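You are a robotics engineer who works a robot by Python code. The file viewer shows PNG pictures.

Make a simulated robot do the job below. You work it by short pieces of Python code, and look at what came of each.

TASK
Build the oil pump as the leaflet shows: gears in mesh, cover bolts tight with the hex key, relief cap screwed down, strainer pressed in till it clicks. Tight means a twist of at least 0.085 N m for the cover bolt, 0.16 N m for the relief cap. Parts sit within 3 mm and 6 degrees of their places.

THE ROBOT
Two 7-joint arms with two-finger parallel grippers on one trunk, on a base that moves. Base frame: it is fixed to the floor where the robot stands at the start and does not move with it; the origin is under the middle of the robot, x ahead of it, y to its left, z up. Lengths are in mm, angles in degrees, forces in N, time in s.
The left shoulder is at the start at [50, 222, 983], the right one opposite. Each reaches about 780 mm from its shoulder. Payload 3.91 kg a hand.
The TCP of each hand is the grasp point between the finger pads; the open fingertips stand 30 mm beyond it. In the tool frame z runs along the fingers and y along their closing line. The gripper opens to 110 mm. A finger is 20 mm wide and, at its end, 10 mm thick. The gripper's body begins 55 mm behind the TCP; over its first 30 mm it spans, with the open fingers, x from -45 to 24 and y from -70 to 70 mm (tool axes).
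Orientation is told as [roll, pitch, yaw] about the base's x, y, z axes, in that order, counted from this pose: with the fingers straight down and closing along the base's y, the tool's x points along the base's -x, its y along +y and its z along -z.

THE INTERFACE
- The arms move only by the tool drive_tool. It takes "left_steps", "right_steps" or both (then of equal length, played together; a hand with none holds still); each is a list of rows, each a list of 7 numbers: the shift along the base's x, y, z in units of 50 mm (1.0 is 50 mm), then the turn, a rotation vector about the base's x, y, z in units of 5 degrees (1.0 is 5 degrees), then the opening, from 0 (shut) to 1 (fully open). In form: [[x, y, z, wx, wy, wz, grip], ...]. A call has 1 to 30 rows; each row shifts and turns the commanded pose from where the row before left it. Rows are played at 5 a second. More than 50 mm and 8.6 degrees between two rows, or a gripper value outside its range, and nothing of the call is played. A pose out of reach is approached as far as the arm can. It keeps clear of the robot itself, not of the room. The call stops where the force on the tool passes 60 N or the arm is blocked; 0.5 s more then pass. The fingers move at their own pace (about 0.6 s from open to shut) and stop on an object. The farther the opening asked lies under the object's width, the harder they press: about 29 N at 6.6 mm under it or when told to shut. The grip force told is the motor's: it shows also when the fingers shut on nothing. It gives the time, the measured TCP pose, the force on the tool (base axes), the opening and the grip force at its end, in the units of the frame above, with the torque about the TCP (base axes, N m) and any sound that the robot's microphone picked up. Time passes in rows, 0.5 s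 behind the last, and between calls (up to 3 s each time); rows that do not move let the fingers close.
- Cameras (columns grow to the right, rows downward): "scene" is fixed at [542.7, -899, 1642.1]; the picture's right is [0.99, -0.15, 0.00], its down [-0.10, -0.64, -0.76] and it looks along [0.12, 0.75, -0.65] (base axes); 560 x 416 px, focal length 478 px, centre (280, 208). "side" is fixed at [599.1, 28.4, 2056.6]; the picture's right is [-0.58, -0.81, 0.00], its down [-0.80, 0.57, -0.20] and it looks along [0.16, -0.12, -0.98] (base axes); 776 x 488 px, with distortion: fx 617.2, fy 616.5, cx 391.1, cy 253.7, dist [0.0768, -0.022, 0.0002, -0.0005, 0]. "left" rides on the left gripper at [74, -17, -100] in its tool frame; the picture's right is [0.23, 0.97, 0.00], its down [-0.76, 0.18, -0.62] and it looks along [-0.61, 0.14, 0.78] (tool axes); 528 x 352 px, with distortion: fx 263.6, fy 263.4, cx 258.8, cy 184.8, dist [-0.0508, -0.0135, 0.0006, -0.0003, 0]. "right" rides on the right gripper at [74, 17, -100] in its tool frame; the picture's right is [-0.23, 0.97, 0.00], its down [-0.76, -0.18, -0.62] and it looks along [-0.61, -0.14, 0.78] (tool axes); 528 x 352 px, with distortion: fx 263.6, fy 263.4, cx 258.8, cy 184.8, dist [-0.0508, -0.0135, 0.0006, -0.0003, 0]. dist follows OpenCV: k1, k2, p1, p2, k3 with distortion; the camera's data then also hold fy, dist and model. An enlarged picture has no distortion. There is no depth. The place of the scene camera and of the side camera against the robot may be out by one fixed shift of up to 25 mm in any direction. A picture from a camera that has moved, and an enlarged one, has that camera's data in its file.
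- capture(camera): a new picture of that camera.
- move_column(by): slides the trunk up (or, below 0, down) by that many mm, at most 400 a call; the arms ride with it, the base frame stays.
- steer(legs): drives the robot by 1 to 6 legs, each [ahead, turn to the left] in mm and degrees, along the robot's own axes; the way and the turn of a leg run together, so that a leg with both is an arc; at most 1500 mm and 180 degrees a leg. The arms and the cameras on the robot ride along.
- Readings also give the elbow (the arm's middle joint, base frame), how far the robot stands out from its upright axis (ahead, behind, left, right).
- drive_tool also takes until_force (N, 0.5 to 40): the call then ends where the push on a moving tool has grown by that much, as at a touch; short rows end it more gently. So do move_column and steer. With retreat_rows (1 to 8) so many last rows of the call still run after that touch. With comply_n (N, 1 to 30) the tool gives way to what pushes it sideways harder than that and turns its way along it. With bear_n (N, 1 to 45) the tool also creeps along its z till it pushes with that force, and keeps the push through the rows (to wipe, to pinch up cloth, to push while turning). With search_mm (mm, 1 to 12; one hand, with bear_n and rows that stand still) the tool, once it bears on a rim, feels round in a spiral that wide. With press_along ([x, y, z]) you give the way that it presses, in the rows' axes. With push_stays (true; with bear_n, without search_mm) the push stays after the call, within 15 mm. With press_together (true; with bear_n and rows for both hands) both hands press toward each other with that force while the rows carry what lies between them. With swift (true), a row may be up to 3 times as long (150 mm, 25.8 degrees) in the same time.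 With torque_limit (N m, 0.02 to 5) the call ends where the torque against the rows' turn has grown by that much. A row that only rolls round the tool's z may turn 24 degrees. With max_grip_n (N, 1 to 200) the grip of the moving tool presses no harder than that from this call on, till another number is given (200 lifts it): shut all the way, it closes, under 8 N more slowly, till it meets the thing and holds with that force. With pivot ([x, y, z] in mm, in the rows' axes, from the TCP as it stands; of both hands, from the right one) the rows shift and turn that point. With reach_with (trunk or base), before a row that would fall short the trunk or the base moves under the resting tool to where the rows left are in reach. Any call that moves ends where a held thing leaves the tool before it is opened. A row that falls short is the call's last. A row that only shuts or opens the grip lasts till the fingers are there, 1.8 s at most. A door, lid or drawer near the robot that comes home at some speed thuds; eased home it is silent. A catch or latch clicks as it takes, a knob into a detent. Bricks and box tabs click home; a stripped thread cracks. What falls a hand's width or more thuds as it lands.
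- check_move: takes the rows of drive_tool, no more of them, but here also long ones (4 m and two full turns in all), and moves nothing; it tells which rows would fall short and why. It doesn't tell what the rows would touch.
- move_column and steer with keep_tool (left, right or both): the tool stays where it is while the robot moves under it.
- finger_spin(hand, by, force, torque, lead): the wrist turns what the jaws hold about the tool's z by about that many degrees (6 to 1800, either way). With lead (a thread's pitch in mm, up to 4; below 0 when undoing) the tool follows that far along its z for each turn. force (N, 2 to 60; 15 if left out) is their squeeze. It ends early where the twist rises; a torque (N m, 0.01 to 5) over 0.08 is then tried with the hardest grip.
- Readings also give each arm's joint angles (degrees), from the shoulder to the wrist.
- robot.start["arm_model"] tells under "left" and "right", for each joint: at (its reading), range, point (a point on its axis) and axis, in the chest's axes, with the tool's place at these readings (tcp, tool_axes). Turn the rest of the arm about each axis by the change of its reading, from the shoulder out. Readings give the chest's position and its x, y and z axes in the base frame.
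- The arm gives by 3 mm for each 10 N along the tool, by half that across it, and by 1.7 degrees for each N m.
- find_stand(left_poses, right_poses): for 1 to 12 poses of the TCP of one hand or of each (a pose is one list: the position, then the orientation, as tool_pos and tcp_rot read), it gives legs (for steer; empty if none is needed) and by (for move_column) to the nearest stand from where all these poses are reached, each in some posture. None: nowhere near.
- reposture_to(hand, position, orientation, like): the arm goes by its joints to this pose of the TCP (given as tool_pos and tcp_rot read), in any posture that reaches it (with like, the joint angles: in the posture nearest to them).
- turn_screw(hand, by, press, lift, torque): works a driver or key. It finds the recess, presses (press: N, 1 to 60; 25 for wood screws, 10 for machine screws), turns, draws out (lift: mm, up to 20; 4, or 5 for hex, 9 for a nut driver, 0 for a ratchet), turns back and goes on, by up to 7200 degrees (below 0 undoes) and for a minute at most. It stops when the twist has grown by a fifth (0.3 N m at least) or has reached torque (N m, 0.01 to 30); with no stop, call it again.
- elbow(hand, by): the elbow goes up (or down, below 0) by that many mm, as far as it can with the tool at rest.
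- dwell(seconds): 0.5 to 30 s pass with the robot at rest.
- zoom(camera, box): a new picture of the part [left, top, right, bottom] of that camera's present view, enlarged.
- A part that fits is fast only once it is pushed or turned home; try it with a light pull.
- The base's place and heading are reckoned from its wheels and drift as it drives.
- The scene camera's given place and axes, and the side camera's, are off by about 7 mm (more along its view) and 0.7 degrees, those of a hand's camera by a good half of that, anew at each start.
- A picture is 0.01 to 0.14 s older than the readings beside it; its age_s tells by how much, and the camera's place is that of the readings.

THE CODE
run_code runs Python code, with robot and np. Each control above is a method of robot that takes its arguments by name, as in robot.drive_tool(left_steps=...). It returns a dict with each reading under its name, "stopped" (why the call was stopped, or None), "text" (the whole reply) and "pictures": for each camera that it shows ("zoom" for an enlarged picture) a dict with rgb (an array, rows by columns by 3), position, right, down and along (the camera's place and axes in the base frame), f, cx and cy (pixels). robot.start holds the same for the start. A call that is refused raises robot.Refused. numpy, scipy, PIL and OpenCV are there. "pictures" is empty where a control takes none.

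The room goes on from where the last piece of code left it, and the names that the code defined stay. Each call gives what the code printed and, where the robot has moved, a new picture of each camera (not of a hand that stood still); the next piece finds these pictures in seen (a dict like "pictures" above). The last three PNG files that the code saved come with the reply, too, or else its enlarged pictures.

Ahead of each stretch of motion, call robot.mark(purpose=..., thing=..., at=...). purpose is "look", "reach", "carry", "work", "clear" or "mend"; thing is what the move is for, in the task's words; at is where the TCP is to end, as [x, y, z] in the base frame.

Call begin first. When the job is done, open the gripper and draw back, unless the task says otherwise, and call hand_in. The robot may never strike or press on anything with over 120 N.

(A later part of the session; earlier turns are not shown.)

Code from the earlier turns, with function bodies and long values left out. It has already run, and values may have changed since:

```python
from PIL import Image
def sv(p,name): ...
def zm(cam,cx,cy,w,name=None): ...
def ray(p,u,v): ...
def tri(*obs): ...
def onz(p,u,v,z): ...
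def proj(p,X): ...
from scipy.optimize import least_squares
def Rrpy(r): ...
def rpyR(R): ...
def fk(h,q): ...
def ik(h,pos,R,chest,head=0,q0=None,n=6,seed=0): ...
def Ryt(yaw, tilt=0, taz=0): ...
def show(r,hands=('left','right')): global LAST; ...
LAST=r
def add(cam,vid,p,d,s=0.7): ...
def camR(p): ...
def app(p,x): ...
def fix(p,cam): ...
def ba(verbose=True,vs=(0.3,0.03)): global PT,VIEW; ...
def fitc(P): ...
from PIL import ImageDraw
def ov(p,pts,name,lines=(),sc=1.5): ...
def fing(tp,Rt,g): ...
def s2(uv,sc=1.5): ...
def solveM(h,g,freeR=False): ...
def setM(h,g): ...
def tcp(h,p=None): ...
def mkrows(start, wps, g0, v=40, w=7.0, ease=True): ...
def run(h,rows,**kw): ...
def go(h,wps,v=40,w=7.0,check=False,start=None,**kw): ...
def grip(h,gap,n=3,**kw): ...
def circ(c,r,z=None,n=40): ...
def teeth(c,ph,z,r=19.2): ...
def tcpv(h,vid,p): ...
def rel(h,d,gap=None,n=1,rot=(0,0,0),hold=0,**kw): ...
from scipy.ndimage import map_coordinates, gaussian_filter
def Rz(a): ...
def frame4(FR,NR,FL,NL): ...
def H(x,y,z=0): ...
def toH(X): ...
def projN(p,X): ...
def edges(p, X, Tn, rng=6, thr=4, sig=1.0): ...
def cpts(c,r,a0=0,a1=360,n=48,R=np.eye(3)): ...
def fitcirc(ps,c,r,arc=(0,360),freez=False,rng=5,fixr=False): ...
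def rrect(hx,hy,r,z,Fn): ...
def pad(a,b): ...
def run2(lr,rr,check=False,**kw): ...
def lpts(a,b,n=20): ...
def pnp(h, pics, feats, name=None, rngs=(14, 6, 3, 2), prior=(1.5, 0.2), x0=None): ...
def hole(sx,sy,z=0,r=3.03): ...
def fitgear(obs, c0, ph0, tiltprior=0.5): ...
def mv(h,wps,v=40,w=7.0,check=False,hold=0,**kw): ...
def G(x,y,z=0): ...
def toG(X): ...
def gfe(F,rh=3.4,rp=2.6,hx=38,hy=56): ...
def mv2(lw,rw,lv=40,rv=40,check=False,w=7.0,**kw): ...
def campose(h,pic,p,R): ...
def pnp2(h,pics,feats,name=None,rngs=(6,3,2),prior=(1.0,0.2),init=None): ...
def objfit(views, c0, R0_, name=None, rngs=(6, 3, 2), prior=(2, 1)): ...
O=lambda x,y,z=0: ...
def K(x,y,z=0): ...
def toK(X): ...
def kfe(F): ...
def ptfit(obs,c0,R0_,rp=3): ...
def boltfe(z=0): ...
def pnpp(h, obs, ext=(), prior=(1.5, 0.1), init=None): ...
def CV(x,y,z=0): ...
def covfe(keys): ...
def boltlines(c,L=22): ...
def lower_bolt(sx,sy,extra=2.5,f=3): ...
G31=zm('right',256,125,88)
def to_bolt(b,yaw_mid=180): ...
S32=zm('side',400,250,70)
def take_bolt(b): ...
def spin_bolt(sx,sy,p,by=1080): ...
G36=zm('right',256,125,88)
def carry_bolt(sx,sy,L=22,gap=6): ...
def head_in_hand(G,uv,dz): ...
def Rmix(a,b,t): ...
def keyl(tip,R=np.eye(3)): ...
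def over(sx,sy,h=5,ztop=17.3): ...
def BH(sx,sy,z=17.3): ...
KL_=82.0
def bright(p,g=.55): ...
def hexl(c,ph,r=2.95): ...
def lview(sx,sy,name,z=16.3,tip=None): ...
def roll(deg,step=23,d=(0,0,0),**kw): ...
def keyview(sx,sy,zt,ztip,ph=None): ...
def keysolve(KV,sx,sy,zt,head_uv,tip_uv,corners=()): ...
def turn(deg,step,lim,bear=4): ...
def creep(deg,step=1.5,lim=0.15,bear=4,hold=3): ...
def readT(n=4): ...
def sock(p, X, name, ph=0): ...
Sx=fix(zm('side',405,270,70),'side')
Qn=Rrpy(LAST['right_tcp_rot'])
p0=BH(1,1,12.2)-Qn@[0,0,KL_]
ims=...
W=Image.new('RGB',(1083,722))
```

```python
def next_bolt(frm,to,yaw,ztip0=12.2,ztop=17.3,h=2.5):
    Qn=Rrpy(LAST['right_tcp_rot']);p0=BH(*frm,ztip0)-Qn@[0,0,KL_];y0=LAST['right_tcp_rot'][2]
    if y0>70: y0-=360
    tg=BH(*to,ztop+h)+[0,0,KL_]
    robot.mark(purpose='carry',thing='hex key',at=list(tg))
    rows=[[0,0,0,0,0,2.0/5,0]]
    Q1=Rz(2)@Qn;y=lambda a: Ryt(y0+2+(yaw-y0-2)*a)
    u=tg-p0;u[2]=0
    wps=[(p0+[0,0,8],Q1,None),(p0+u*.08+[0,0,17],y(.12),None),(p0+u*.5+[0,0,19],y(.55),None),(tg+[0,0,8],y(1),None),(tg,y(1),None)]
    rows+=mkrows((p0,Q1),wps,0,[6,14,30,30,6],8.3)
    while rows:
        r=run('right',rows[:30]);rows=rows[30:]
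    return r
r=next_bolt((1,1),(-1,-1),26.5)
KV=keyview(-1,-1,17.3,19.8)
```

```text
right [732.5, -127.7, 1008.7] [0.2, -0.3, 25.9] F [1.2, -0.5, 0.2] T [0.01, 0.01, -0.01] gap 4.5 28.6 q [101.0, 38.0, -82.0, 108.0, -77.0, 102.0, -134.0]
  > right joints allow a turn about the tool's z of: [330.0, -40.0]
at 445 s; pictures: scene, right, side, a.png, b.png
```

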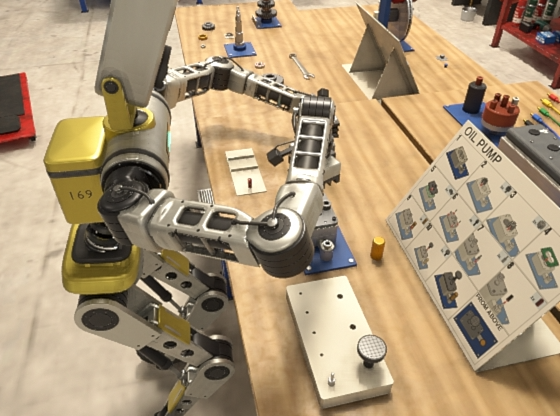

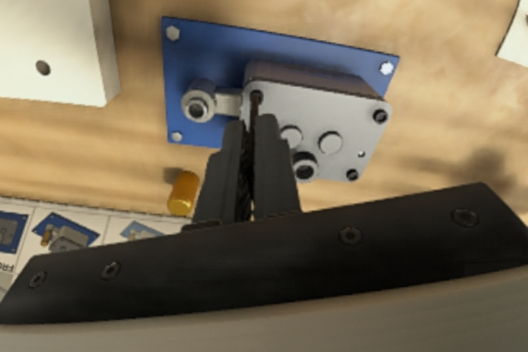

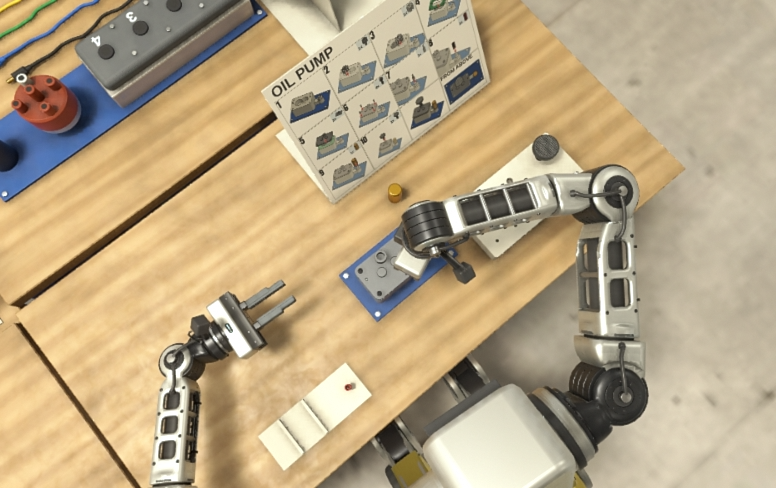

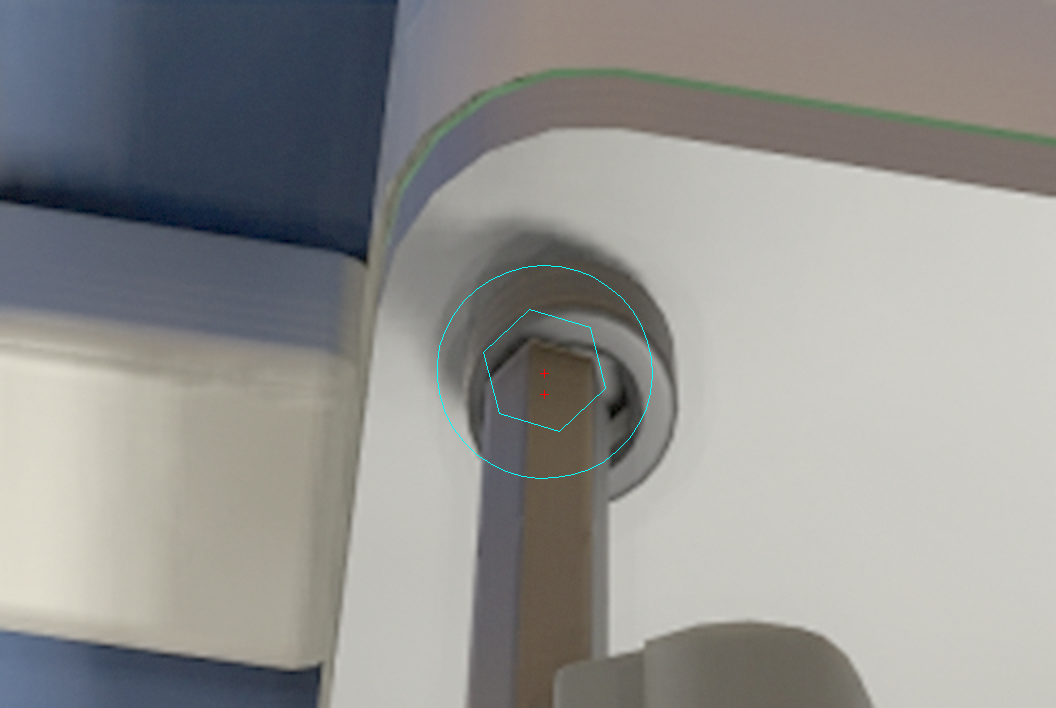

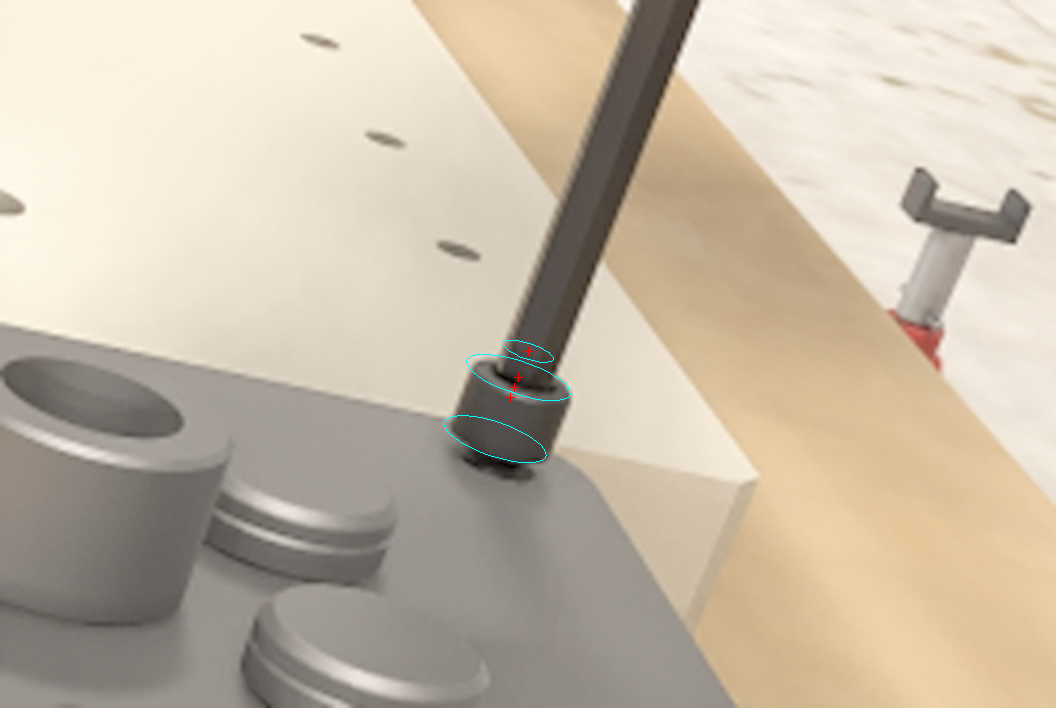

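```python
TIPO=np.array([0.25,0.05,0])  # small shift of the tip in the tool frame
def keysolve(KV,sx,sy,zt,head_uv,tip_uv,corners=()):
    q,ql,p0,Qn=KV;tt=Qn@(TIPO+[0,0,KL_])
    def F(x):
        qq=campose('right',q,p0+x,Qn)
        return np.r_[proj(qq,BH(sx,sy,zt))-s2(head_uv,2),(proj(ql,p0+x+tt)-s2(tip_uv,2))]
    s=least_squares(F,np.zeros(3));tip=p0+s.x+tt
    print('tip-head',tip-BH(sx,sy,zt),'res',s.fun.round(1));return tip-BH(sx,sy,zt)
def seat(e,dph=0,k=.85):
    up=max(0,0.7-e[2]);n=int(np.ceil((max(e[2],0.7)+5.5)/1.5))
    rows=[[-e[0]*k/50,-e[1]*k/50,up/50,0,0,dph/5,0],[0,0,0,0,0,0,0]]+[[0,0,-1.5/50,0,0,0,0]]*n
    return run('right',rows,until_force=6)
e=keysolve(KV,-1,-1,17.3,(573,403),(524,376))
robot.mark(purpose='work',thing='cover bolt',at=list(BH(-1,-1,12.2+KL_)))
r=seat(e,0.6)
KV=keyview(-1,-1,17.3,14.0)
```

```text
tip-head [-0.46 -1.38 -0.02] res [-0.6  0.9 -1.8 -1.4]
STOPPED stopped in row 7 (right hand): the force on the tool changed by as much as was asked; the commanded pose now lies on the row's line, as far along as the tool got
right [732.9, -124.5, 1005.2] [0.0, -0.3, 26.5] F [0.5, 0.6, 0.4] T [-0.01, -0.01, -0.01] gap 4.5 29.3 q [101.0, 38.0, -82.0, 108.0, -77.0, 101.0, -134.0]
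  > right joints allow a turn about the tool's z of: [330.0, -40.0]
  > stopped in row 7 (right hand): the force on the tool changed by as much as was asked; the commanded pose now lies on the row's line, as far along as the tool got
at 447 s; pictures: scene, right, left, side, a.png, b.png
```

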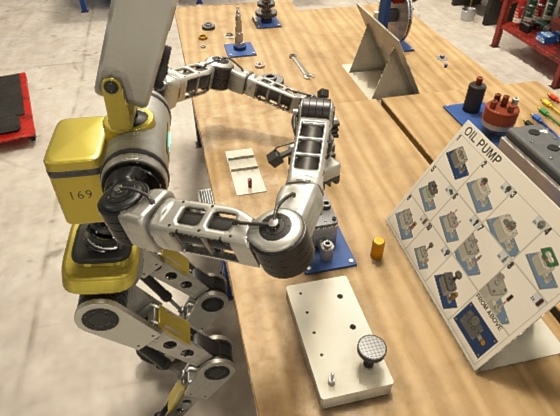

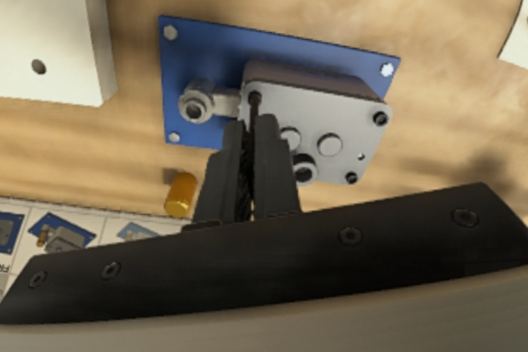

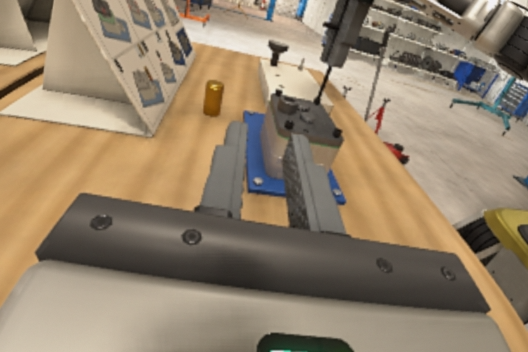

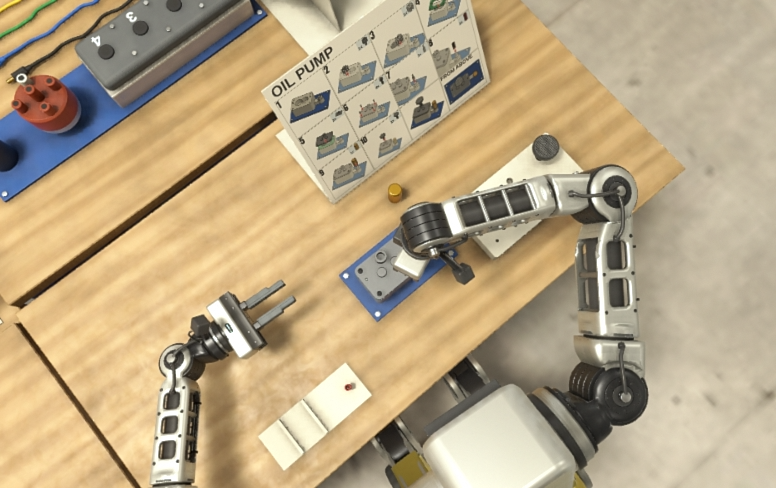

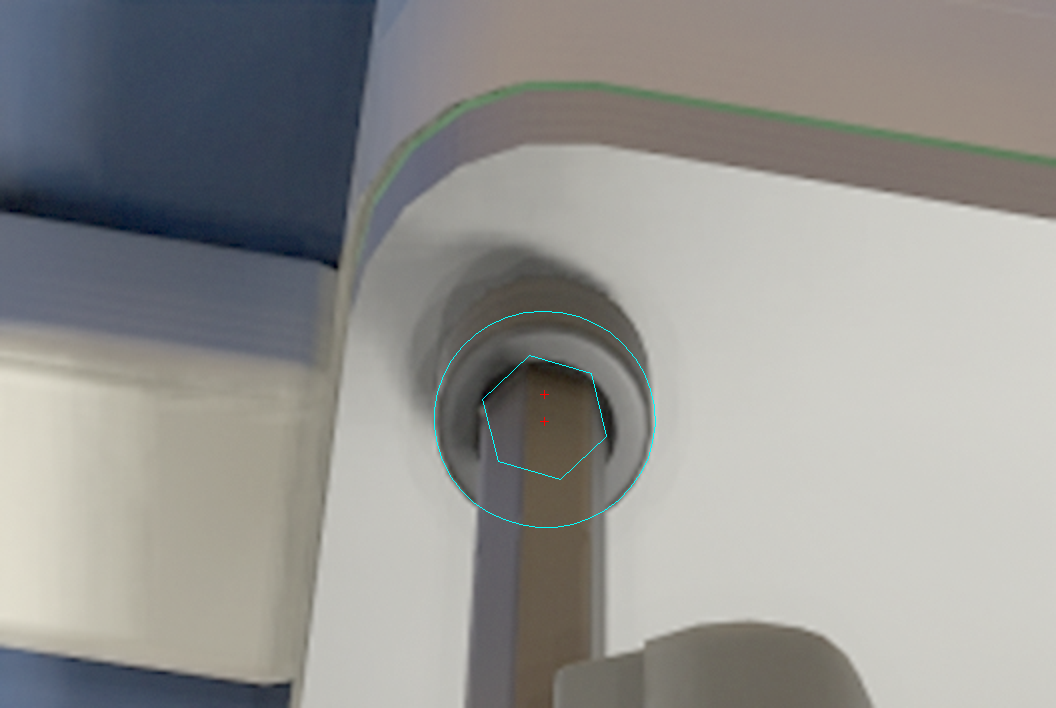

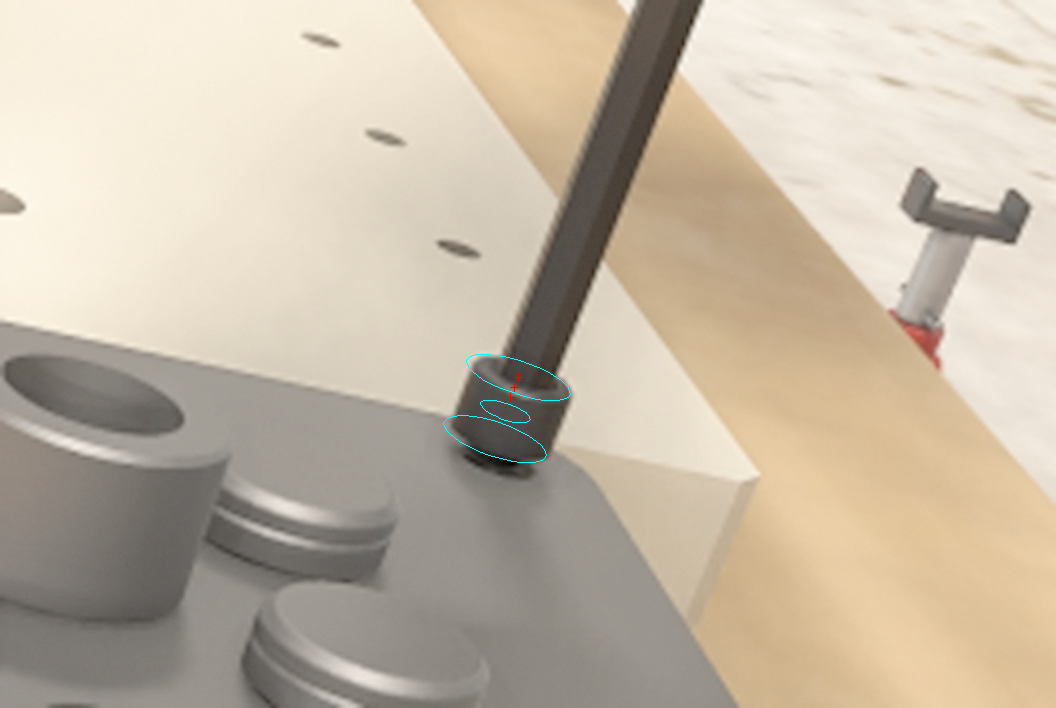

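```python
def restroke(back=303,lift=5.5):
    rows=[[0,0,0,0,0,1.5/5,0],[0,0,lift/2/50,0,0,0,0],[0,0,lift/2/50,0,0,0,0],[0,0,0,0,0,0,0]]
    n=int(np.ceil((back-1.5)/23));rows+=[[0,0,0,0,0,(back-1.5)/n/5,0]]*n
    return run('right',rows)
r=turn(300,15,0.08)
if not r['stopped']:
    r=restroke();KV=keyview(-1,-1,16.45,18.3)
```

```text
right [733.2, -125.6, 1005.1] [0.0, 0.0, 86.6] F [-0.7, -0.9, 3.0] T [-0.07, 0.01, 0.02] gap 4.5 28.9 q [115.0, 37.0, -99.0, 108.0, -69.0, 90.0, 162.0]
  > right joints allow a turn about the tool's z of: [10.0, -340.0]
   turned 299.9
right [733.3, -125.0, 1008.6] [0.2, 0.0, 29.7] F [0.0, 0.3, 0.5] T [0.01, -0.02, 0.01] gap 4.5 28.6 q [101.0, 38.0, -82.0, 107.0, -77.0, 101.0, -138.0]
  > right joints allow a turn about the tool's z of: [340.0, -30.0]
at 455 s; pictures: scene, right, side, a.png, b.png
```

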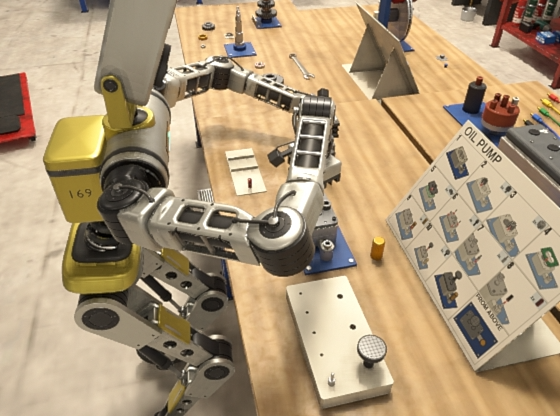

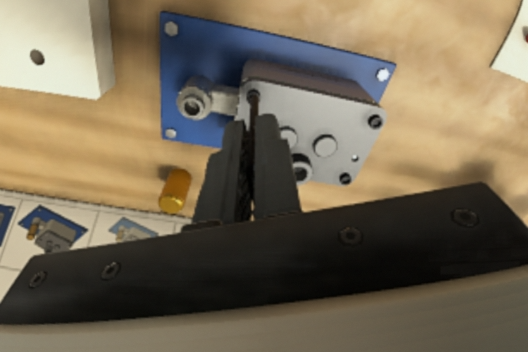

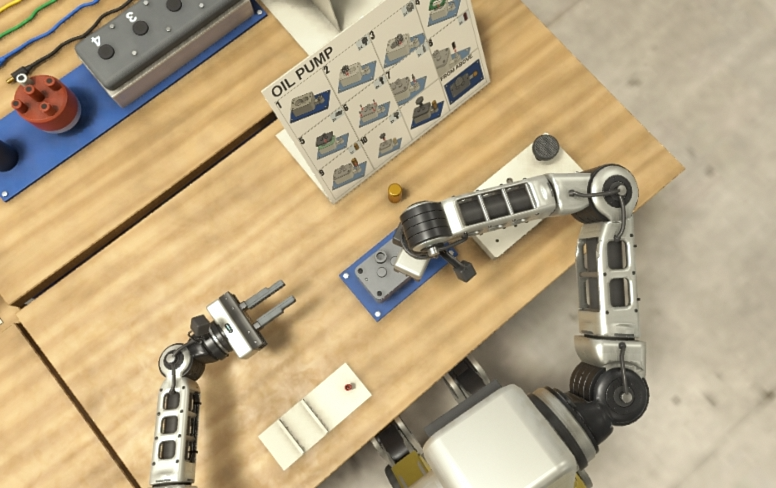

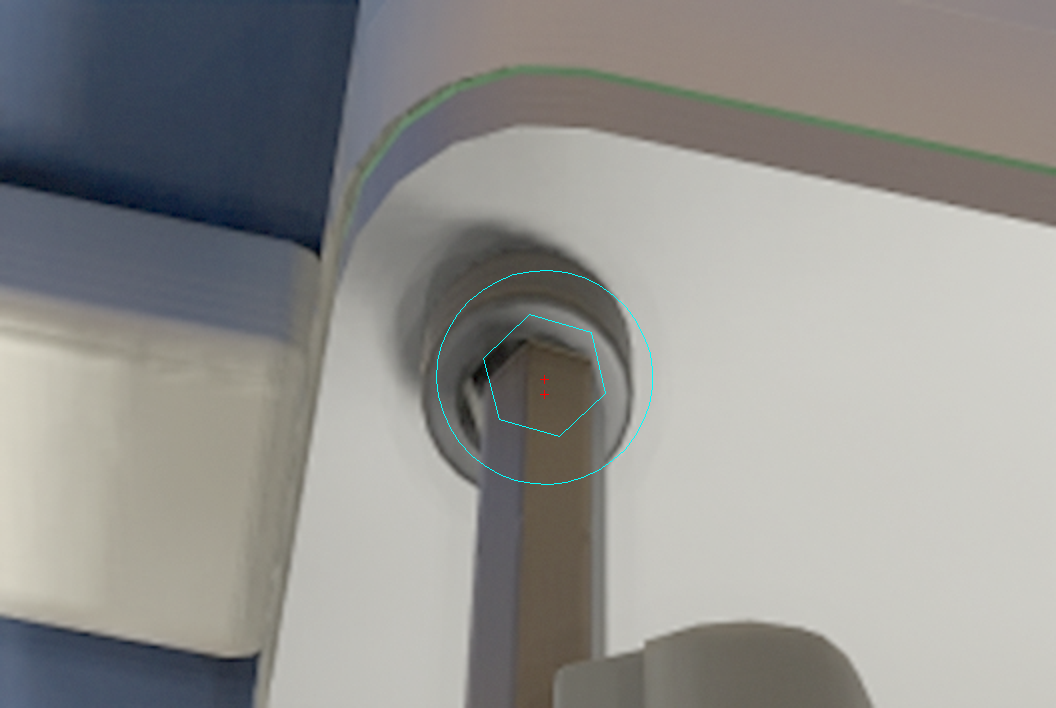

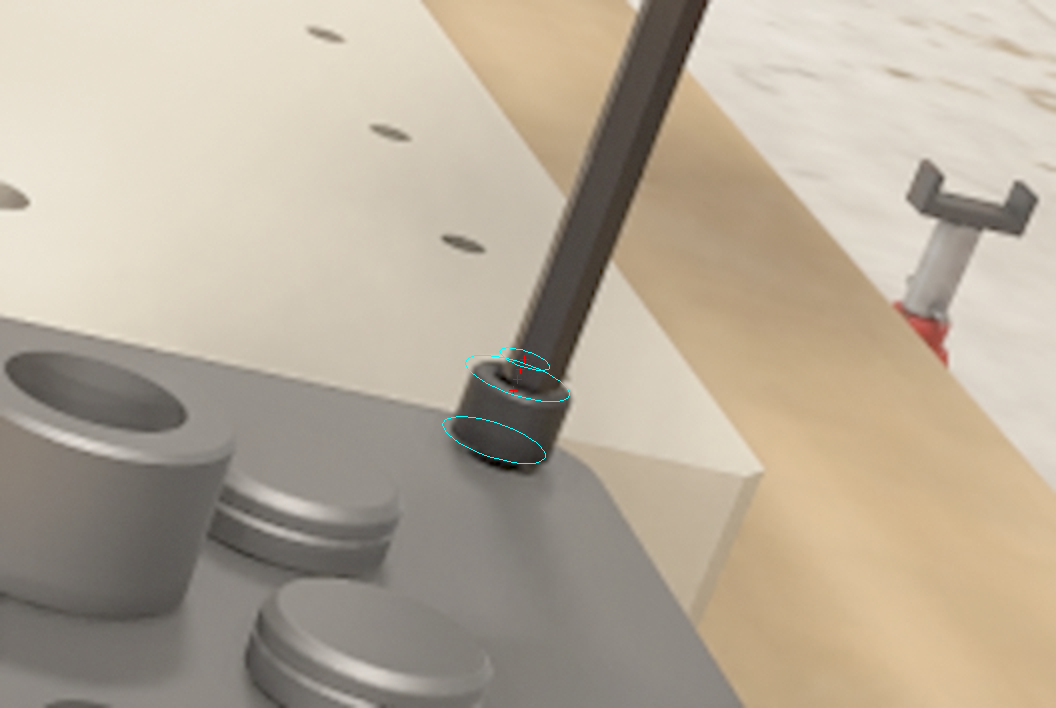

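```python
e=keysolve(KV,-1,-1,16.45,(527,398),(533,380))
r=seat(e)
KV=keyview(-1,-1,16.45,13.1)
```

```text
tip-head [-0.91  0.64  0.51] res [-0.5  0.7 -1.5 -1.1]
STOPPED stopped in row 7 (right hand): the force on the tool changed by as much as was asked; the commanded pose now lies on the row's line, as far along as the tool got
right [733.4, -126.0, 1005.2] [0.2, 0.0, 29.6] F [0.0, 0.5, 0.2] T [-0.01, 0.01, 0.01] gap 4.5 29.0 q [100.0, 38.0, -82.0, 108.0, -77.0, 101.0, -138.0]
  > right joints allow a turn about the tool's z of: [330.0, -30.0]
  > stopped in row 7 (right hand): the force on the tool changed by as much as was asked; the commanded pose now lies on the row's line, as far along as the tool got
at 458 s; pictures: scene, right, side, a.png, b.png
```

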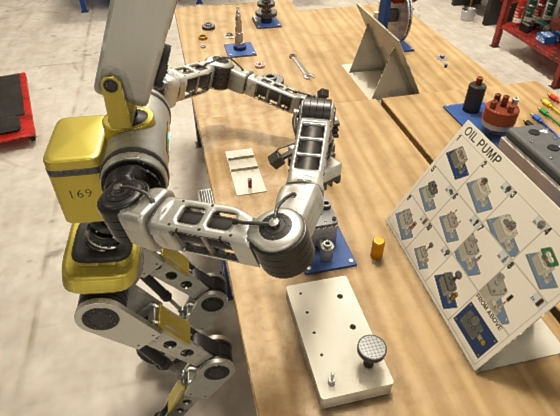

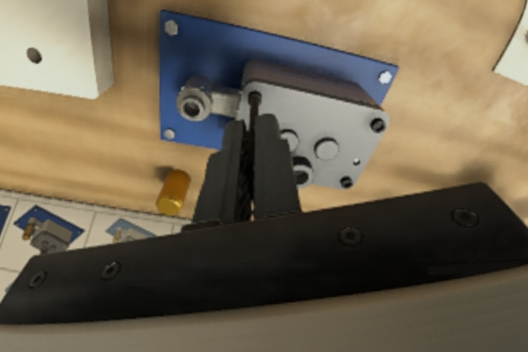

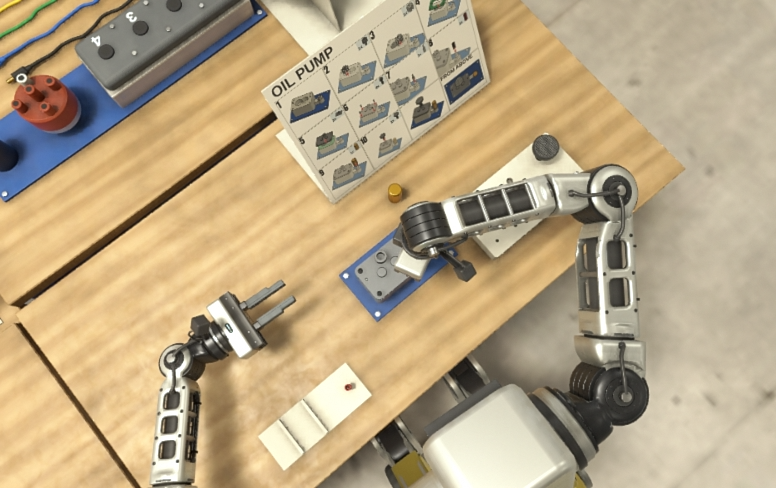

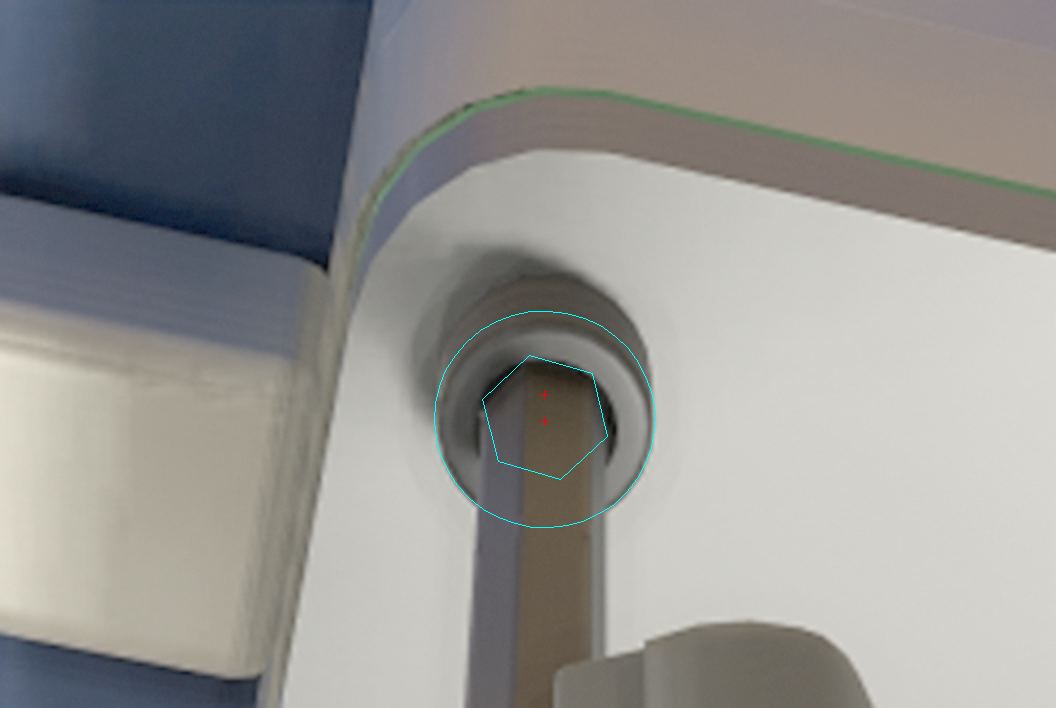

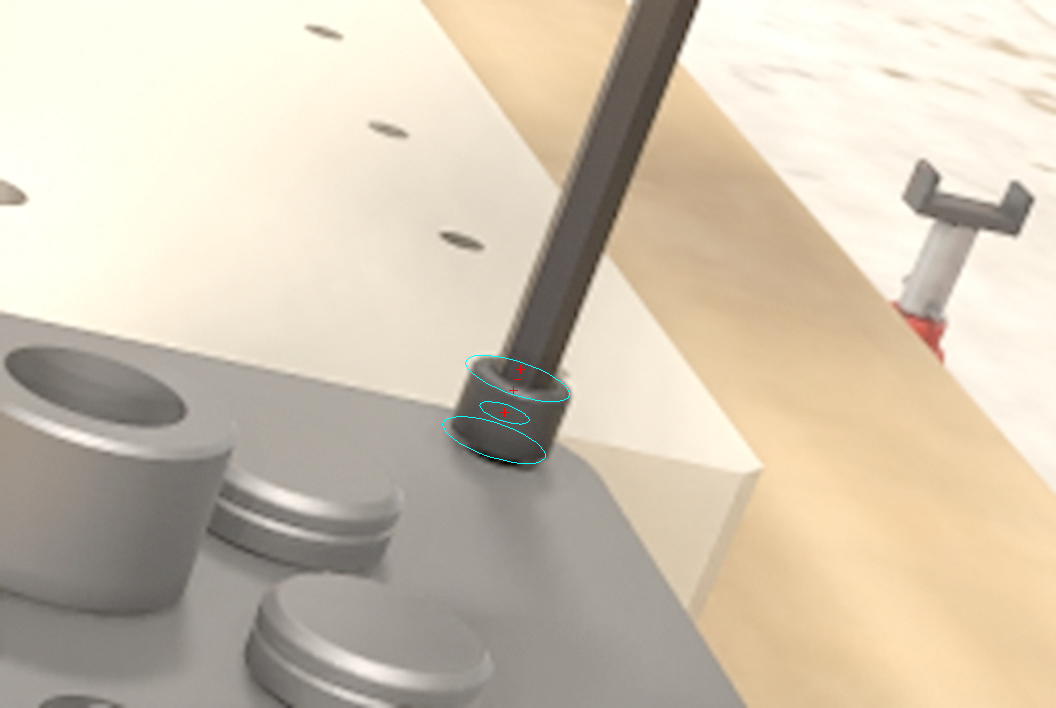

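```python
def finish(room):
    tot=0;y=LAST['right_tcp_rot'][2]
    while tot<room-6:
        a=min(180,(room-tot)//6*6);r=turn(a,6,0.075);tot+=(y-r['right_tcp_rot'][2]+2)%360-2;y=r['right_tcp_rot'][2]
        if r['stopped']: break
    else: return 'no twist',tot
    a=min(40,(room+8-tot)//2*2)
    r=creep(a,2,lim=0.11,hold=0);tot+=(y-r['right_tcp_rot'][2]+2)%360-2
    return ('stop' if r['stopped'] else 'free'),tot
print(finish(318))
```

```text
right [732.5, -125.8, 1004.7] [0.0, -0.5, -150.1] F [-1.7, -1.9, 4.1] T [-0.15, 0.18, 0.04] gap 4.5 29.1 q [107.0, 38.0, -90.0, 107.0, -73.0, 96.0, 40.0]
  > right joints allow a turn about the tool's z of: [150.0, -210.0]
   turned 179.7
right [733.1, -124.3, 1003.2] [-0.1, -0.1, 71.7] F [-1.0, -1.2, 3.4] T [-0.1, 0.11, 0.0] gap 4.5 29.0 q [125.0, 35.0, -112.0, 108.0, -63.0, 82.0, 174.0]
  > right joints allow a turn about the tool's z of: [0.0, -350.0]
   turned 138.2
('no twist', 317.9)
at 469 s; pictures: scene, right, left, side
```

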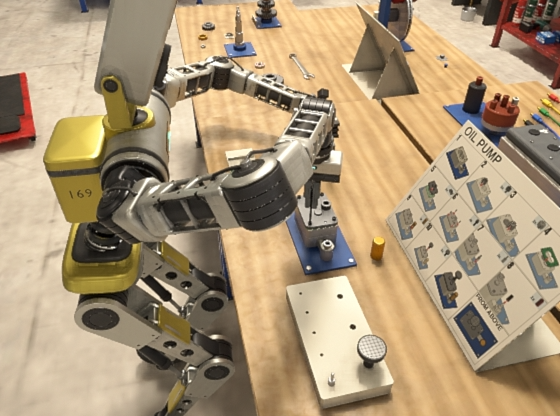

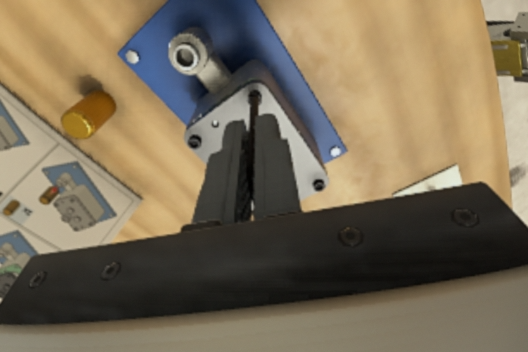

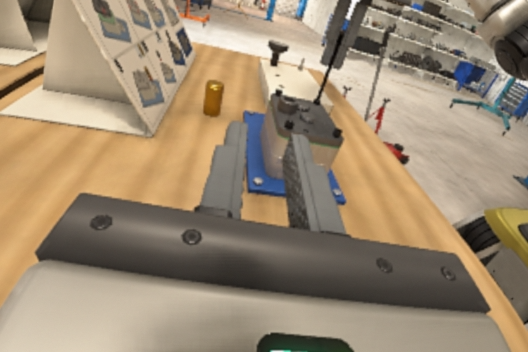

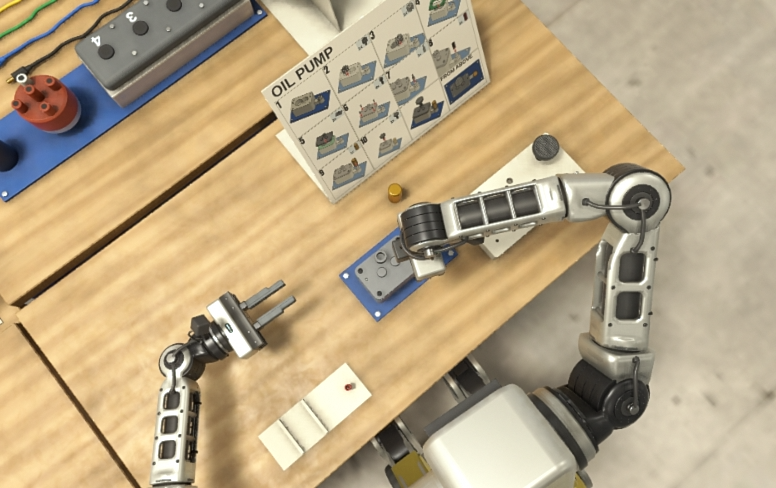

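```python
import inspect
robot.mark(purpose='work',thing='cover bolt',at=list(BH(-1,-1,12)+[0,0,KL_]))
restroke(243,7)
KV=keyview(-1,-1,15.6,17.5)
```

```text
right [734.3, -125.1, 1009.7] [0.2, -0.3, -45.7] F [0.2, -0.4, -0.8] T [0.05, -0.02, 0.01] gap 4.5 29.0 q [106.0, 38.0, -88.0, 108.0, -75.0, 97.0, -63.0]
  > right joints allow a turn about the tool's z of: [260.0, -110.0]
at 473 s; pictures: scene, right, left, side, a.png, b.png
```

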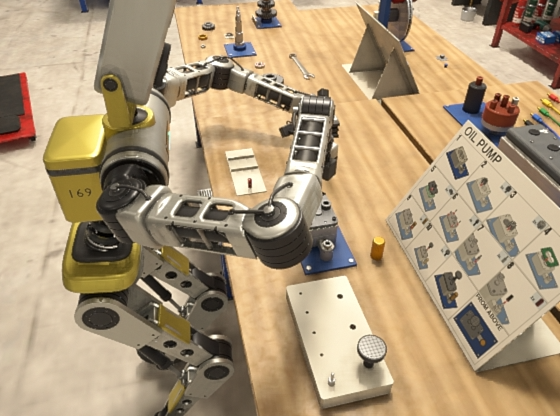

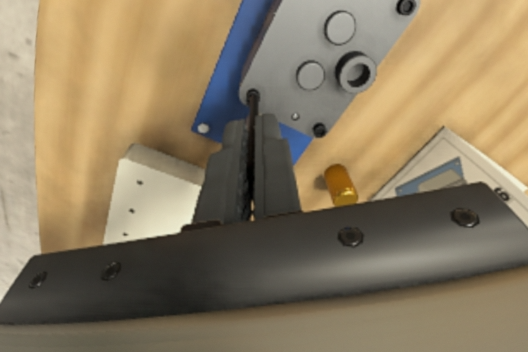

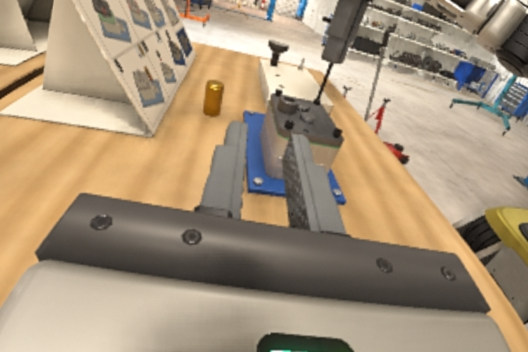

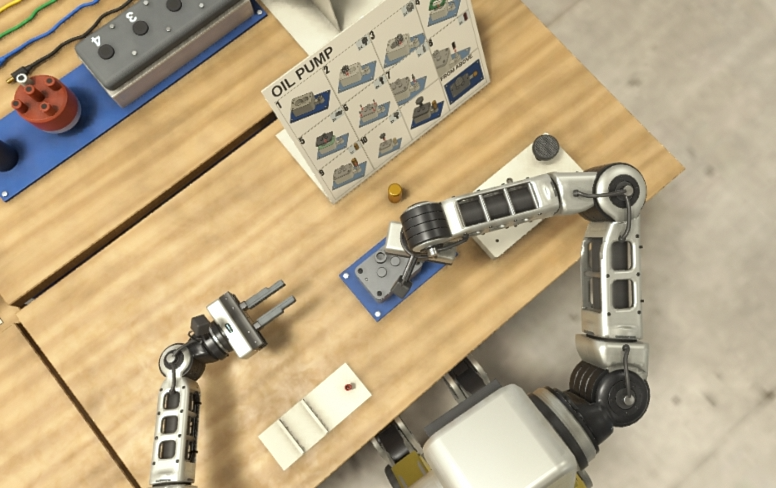

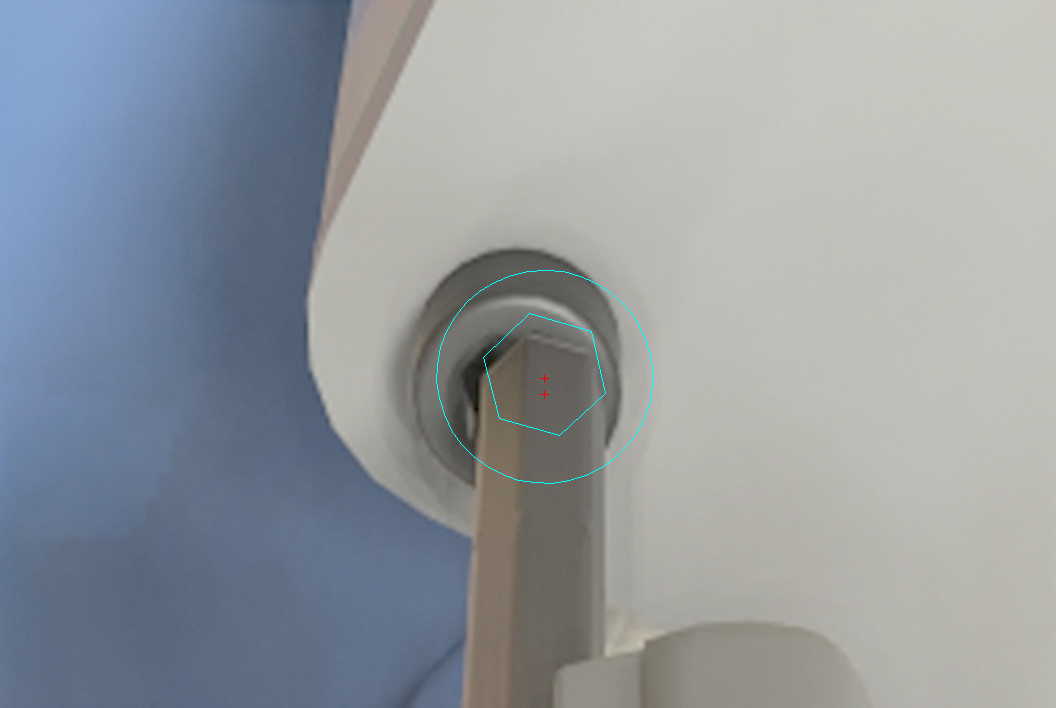

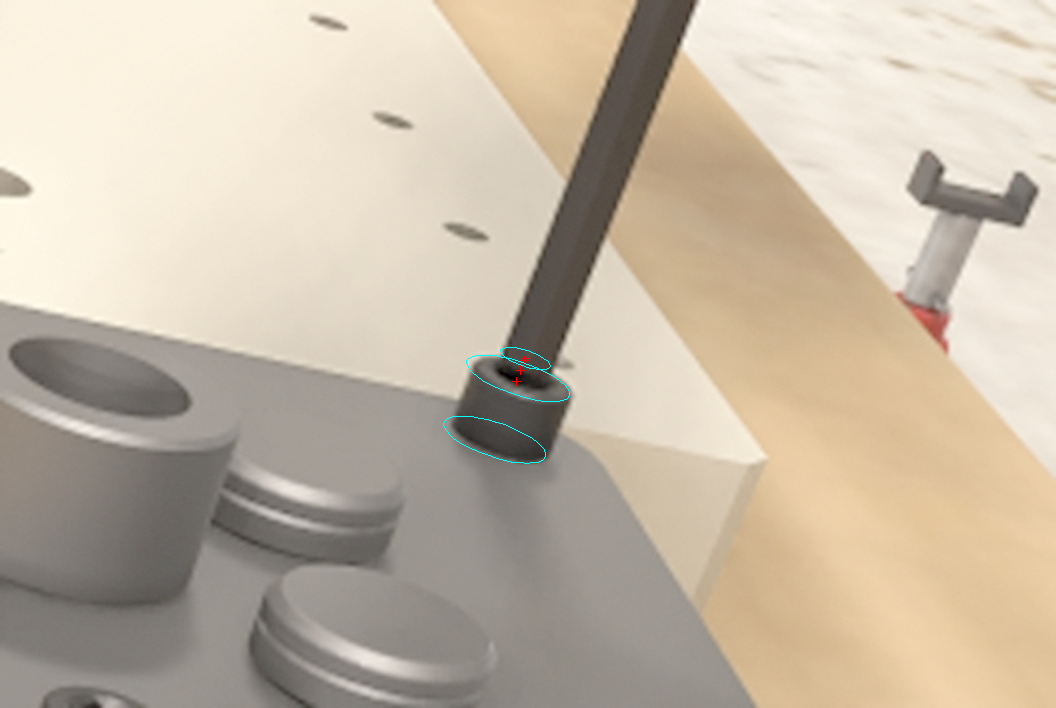

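```python
e=keysolve(KV,-1,-1,15.6,(522,396),(529,365))
```

```text
tip-head [0.26 1.52 1.99] res [ 0.5  0.7 -1.5 -1.1]
at 473 s; pictures: none, as the robot has not moved
```

```python
r=seat(e)
KV=keyview(-1,-1,15.6,11)
```

```text
right [733.3, -126.6, 1003.0] [0.3, -0.2, -45.2] F [-0.2, -0.3, 4.9] T [-0.09, 0.05, -0.05] gap 4.5 28.7 q [105.0, 38.0, -88.0, 108.0, -75.0, 97.0, -64.0]
  > right joints allow a turn about the tool's z of: [260.0, -110.0]
at 475 s; pictures: scene, right, left, side, a.png, b.png
```

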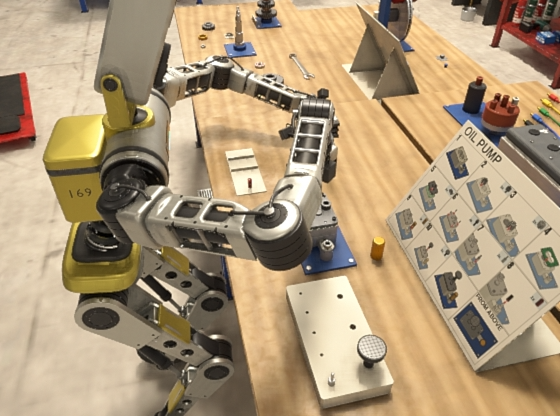

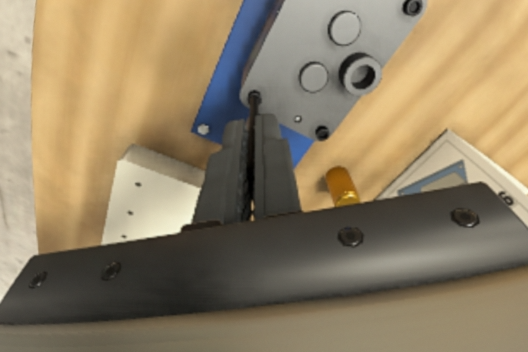

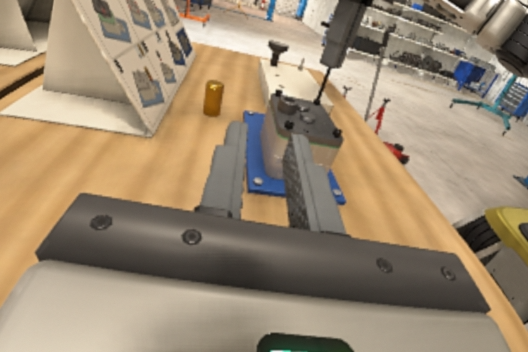

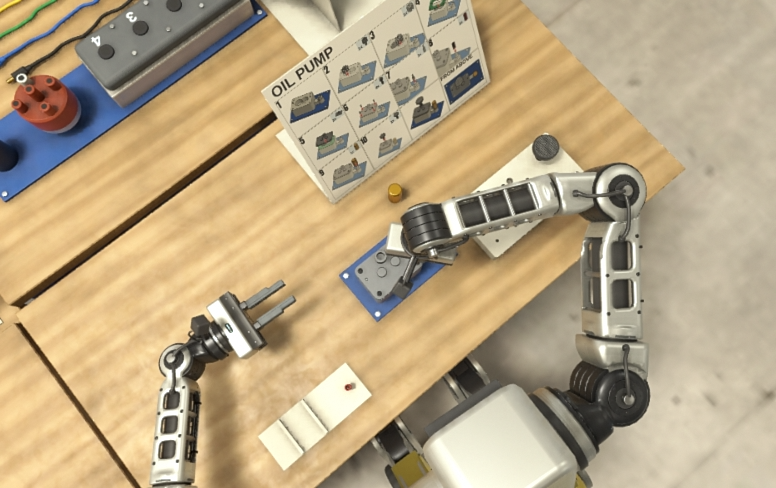

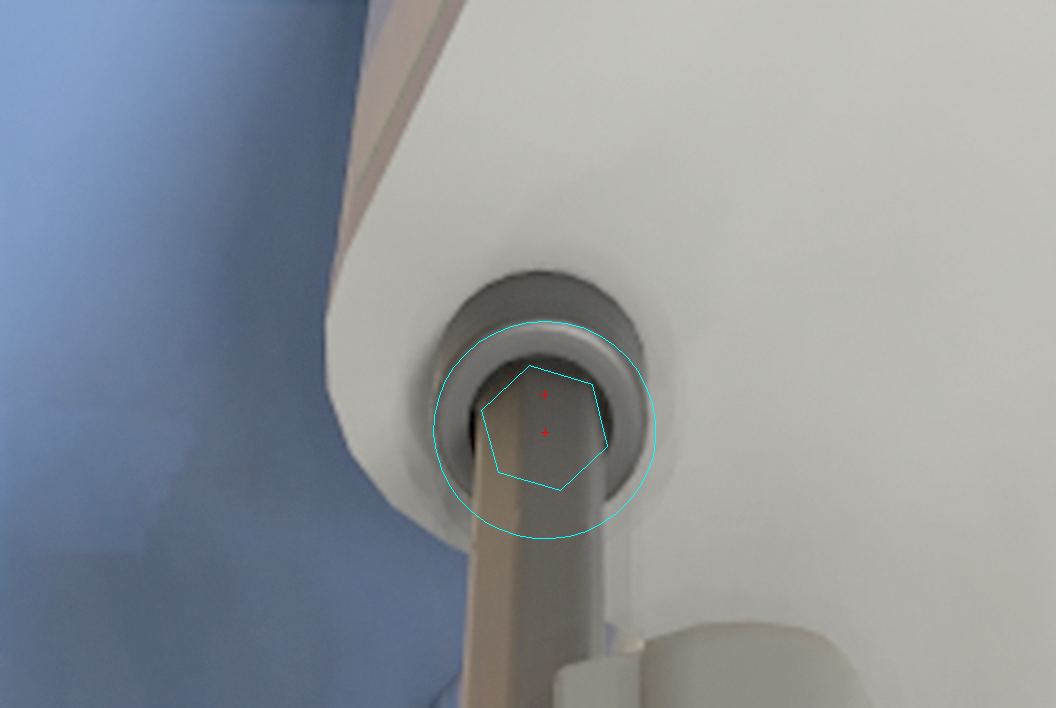

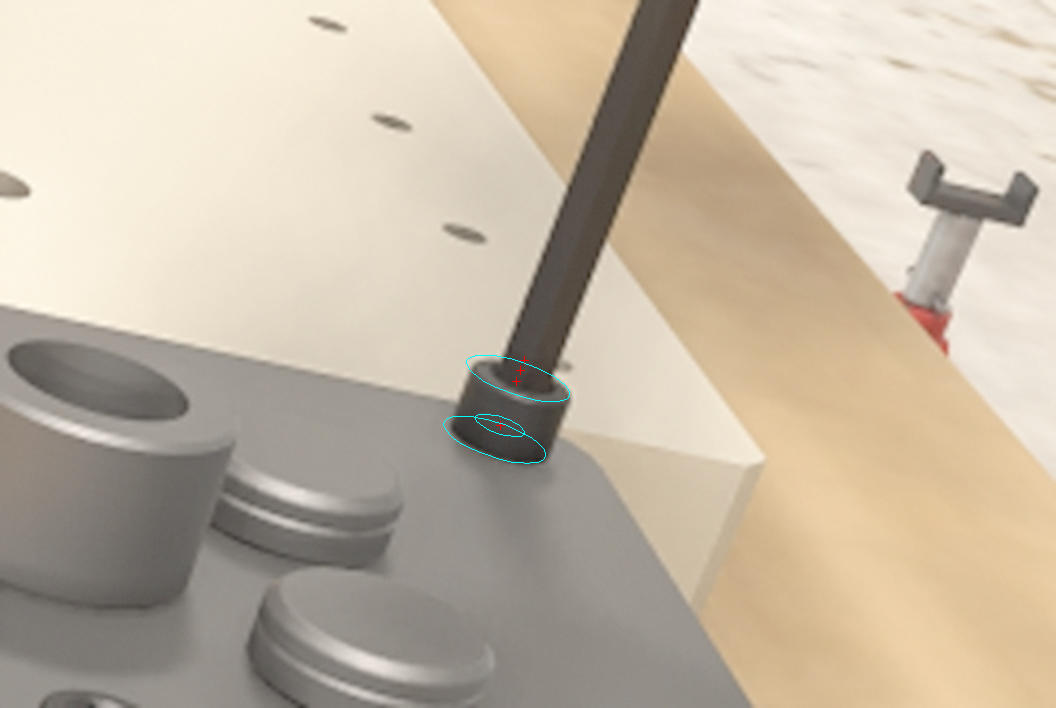

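```python
print(finish(234))
readT(2)
```

```text
STOPPED stopped in row 22 (right hand): the torque grew by the amount asked; the commanded pose is now the measured one
right [731.3, -124.2, 1003.8] [0.1, -0.3, -174.0] F [-0.7, -0.5, 0.4] T [0.04, 0.01, -0.01] gap 4.5 29.2 q [111.0, 38.0, -95.0, 108.0, -72.0, 93.0, 64.0]
  > right joints allow a turn about the tool's z of: [110.0, -240.0]
  > stopped in row 22 (right hand): the torque grew by the amount asked; the commanded pose is now the measured one
   turned 128.8
STOPPED stopped in row 7 (right hand): the torque grew by the amount asked; the commanded pose is now the measured one
right [731.0, -124.0, 1003.7] [-0.1, 0.0, 175.5] F [0.0, -0.2, 0.6] T [-0.01, 0.04, 0.01] gap 4.5 28.8 q [111.0, 38.0, -96.0, 108.0, -72.0, 92.0, 74.0]
  > right joints allow a turn about the tool's z of: [100.0, -250.0]
  > stopped in row 7 (right hand): the torque grew by the amount asked; the commanded pose is now the measured one
   turned 10.5
('stop', 139.3)
   Tz [0.01, 0.06, 0.04] mean 0.037
at 484 s; pictures: scene, right, left, side
```

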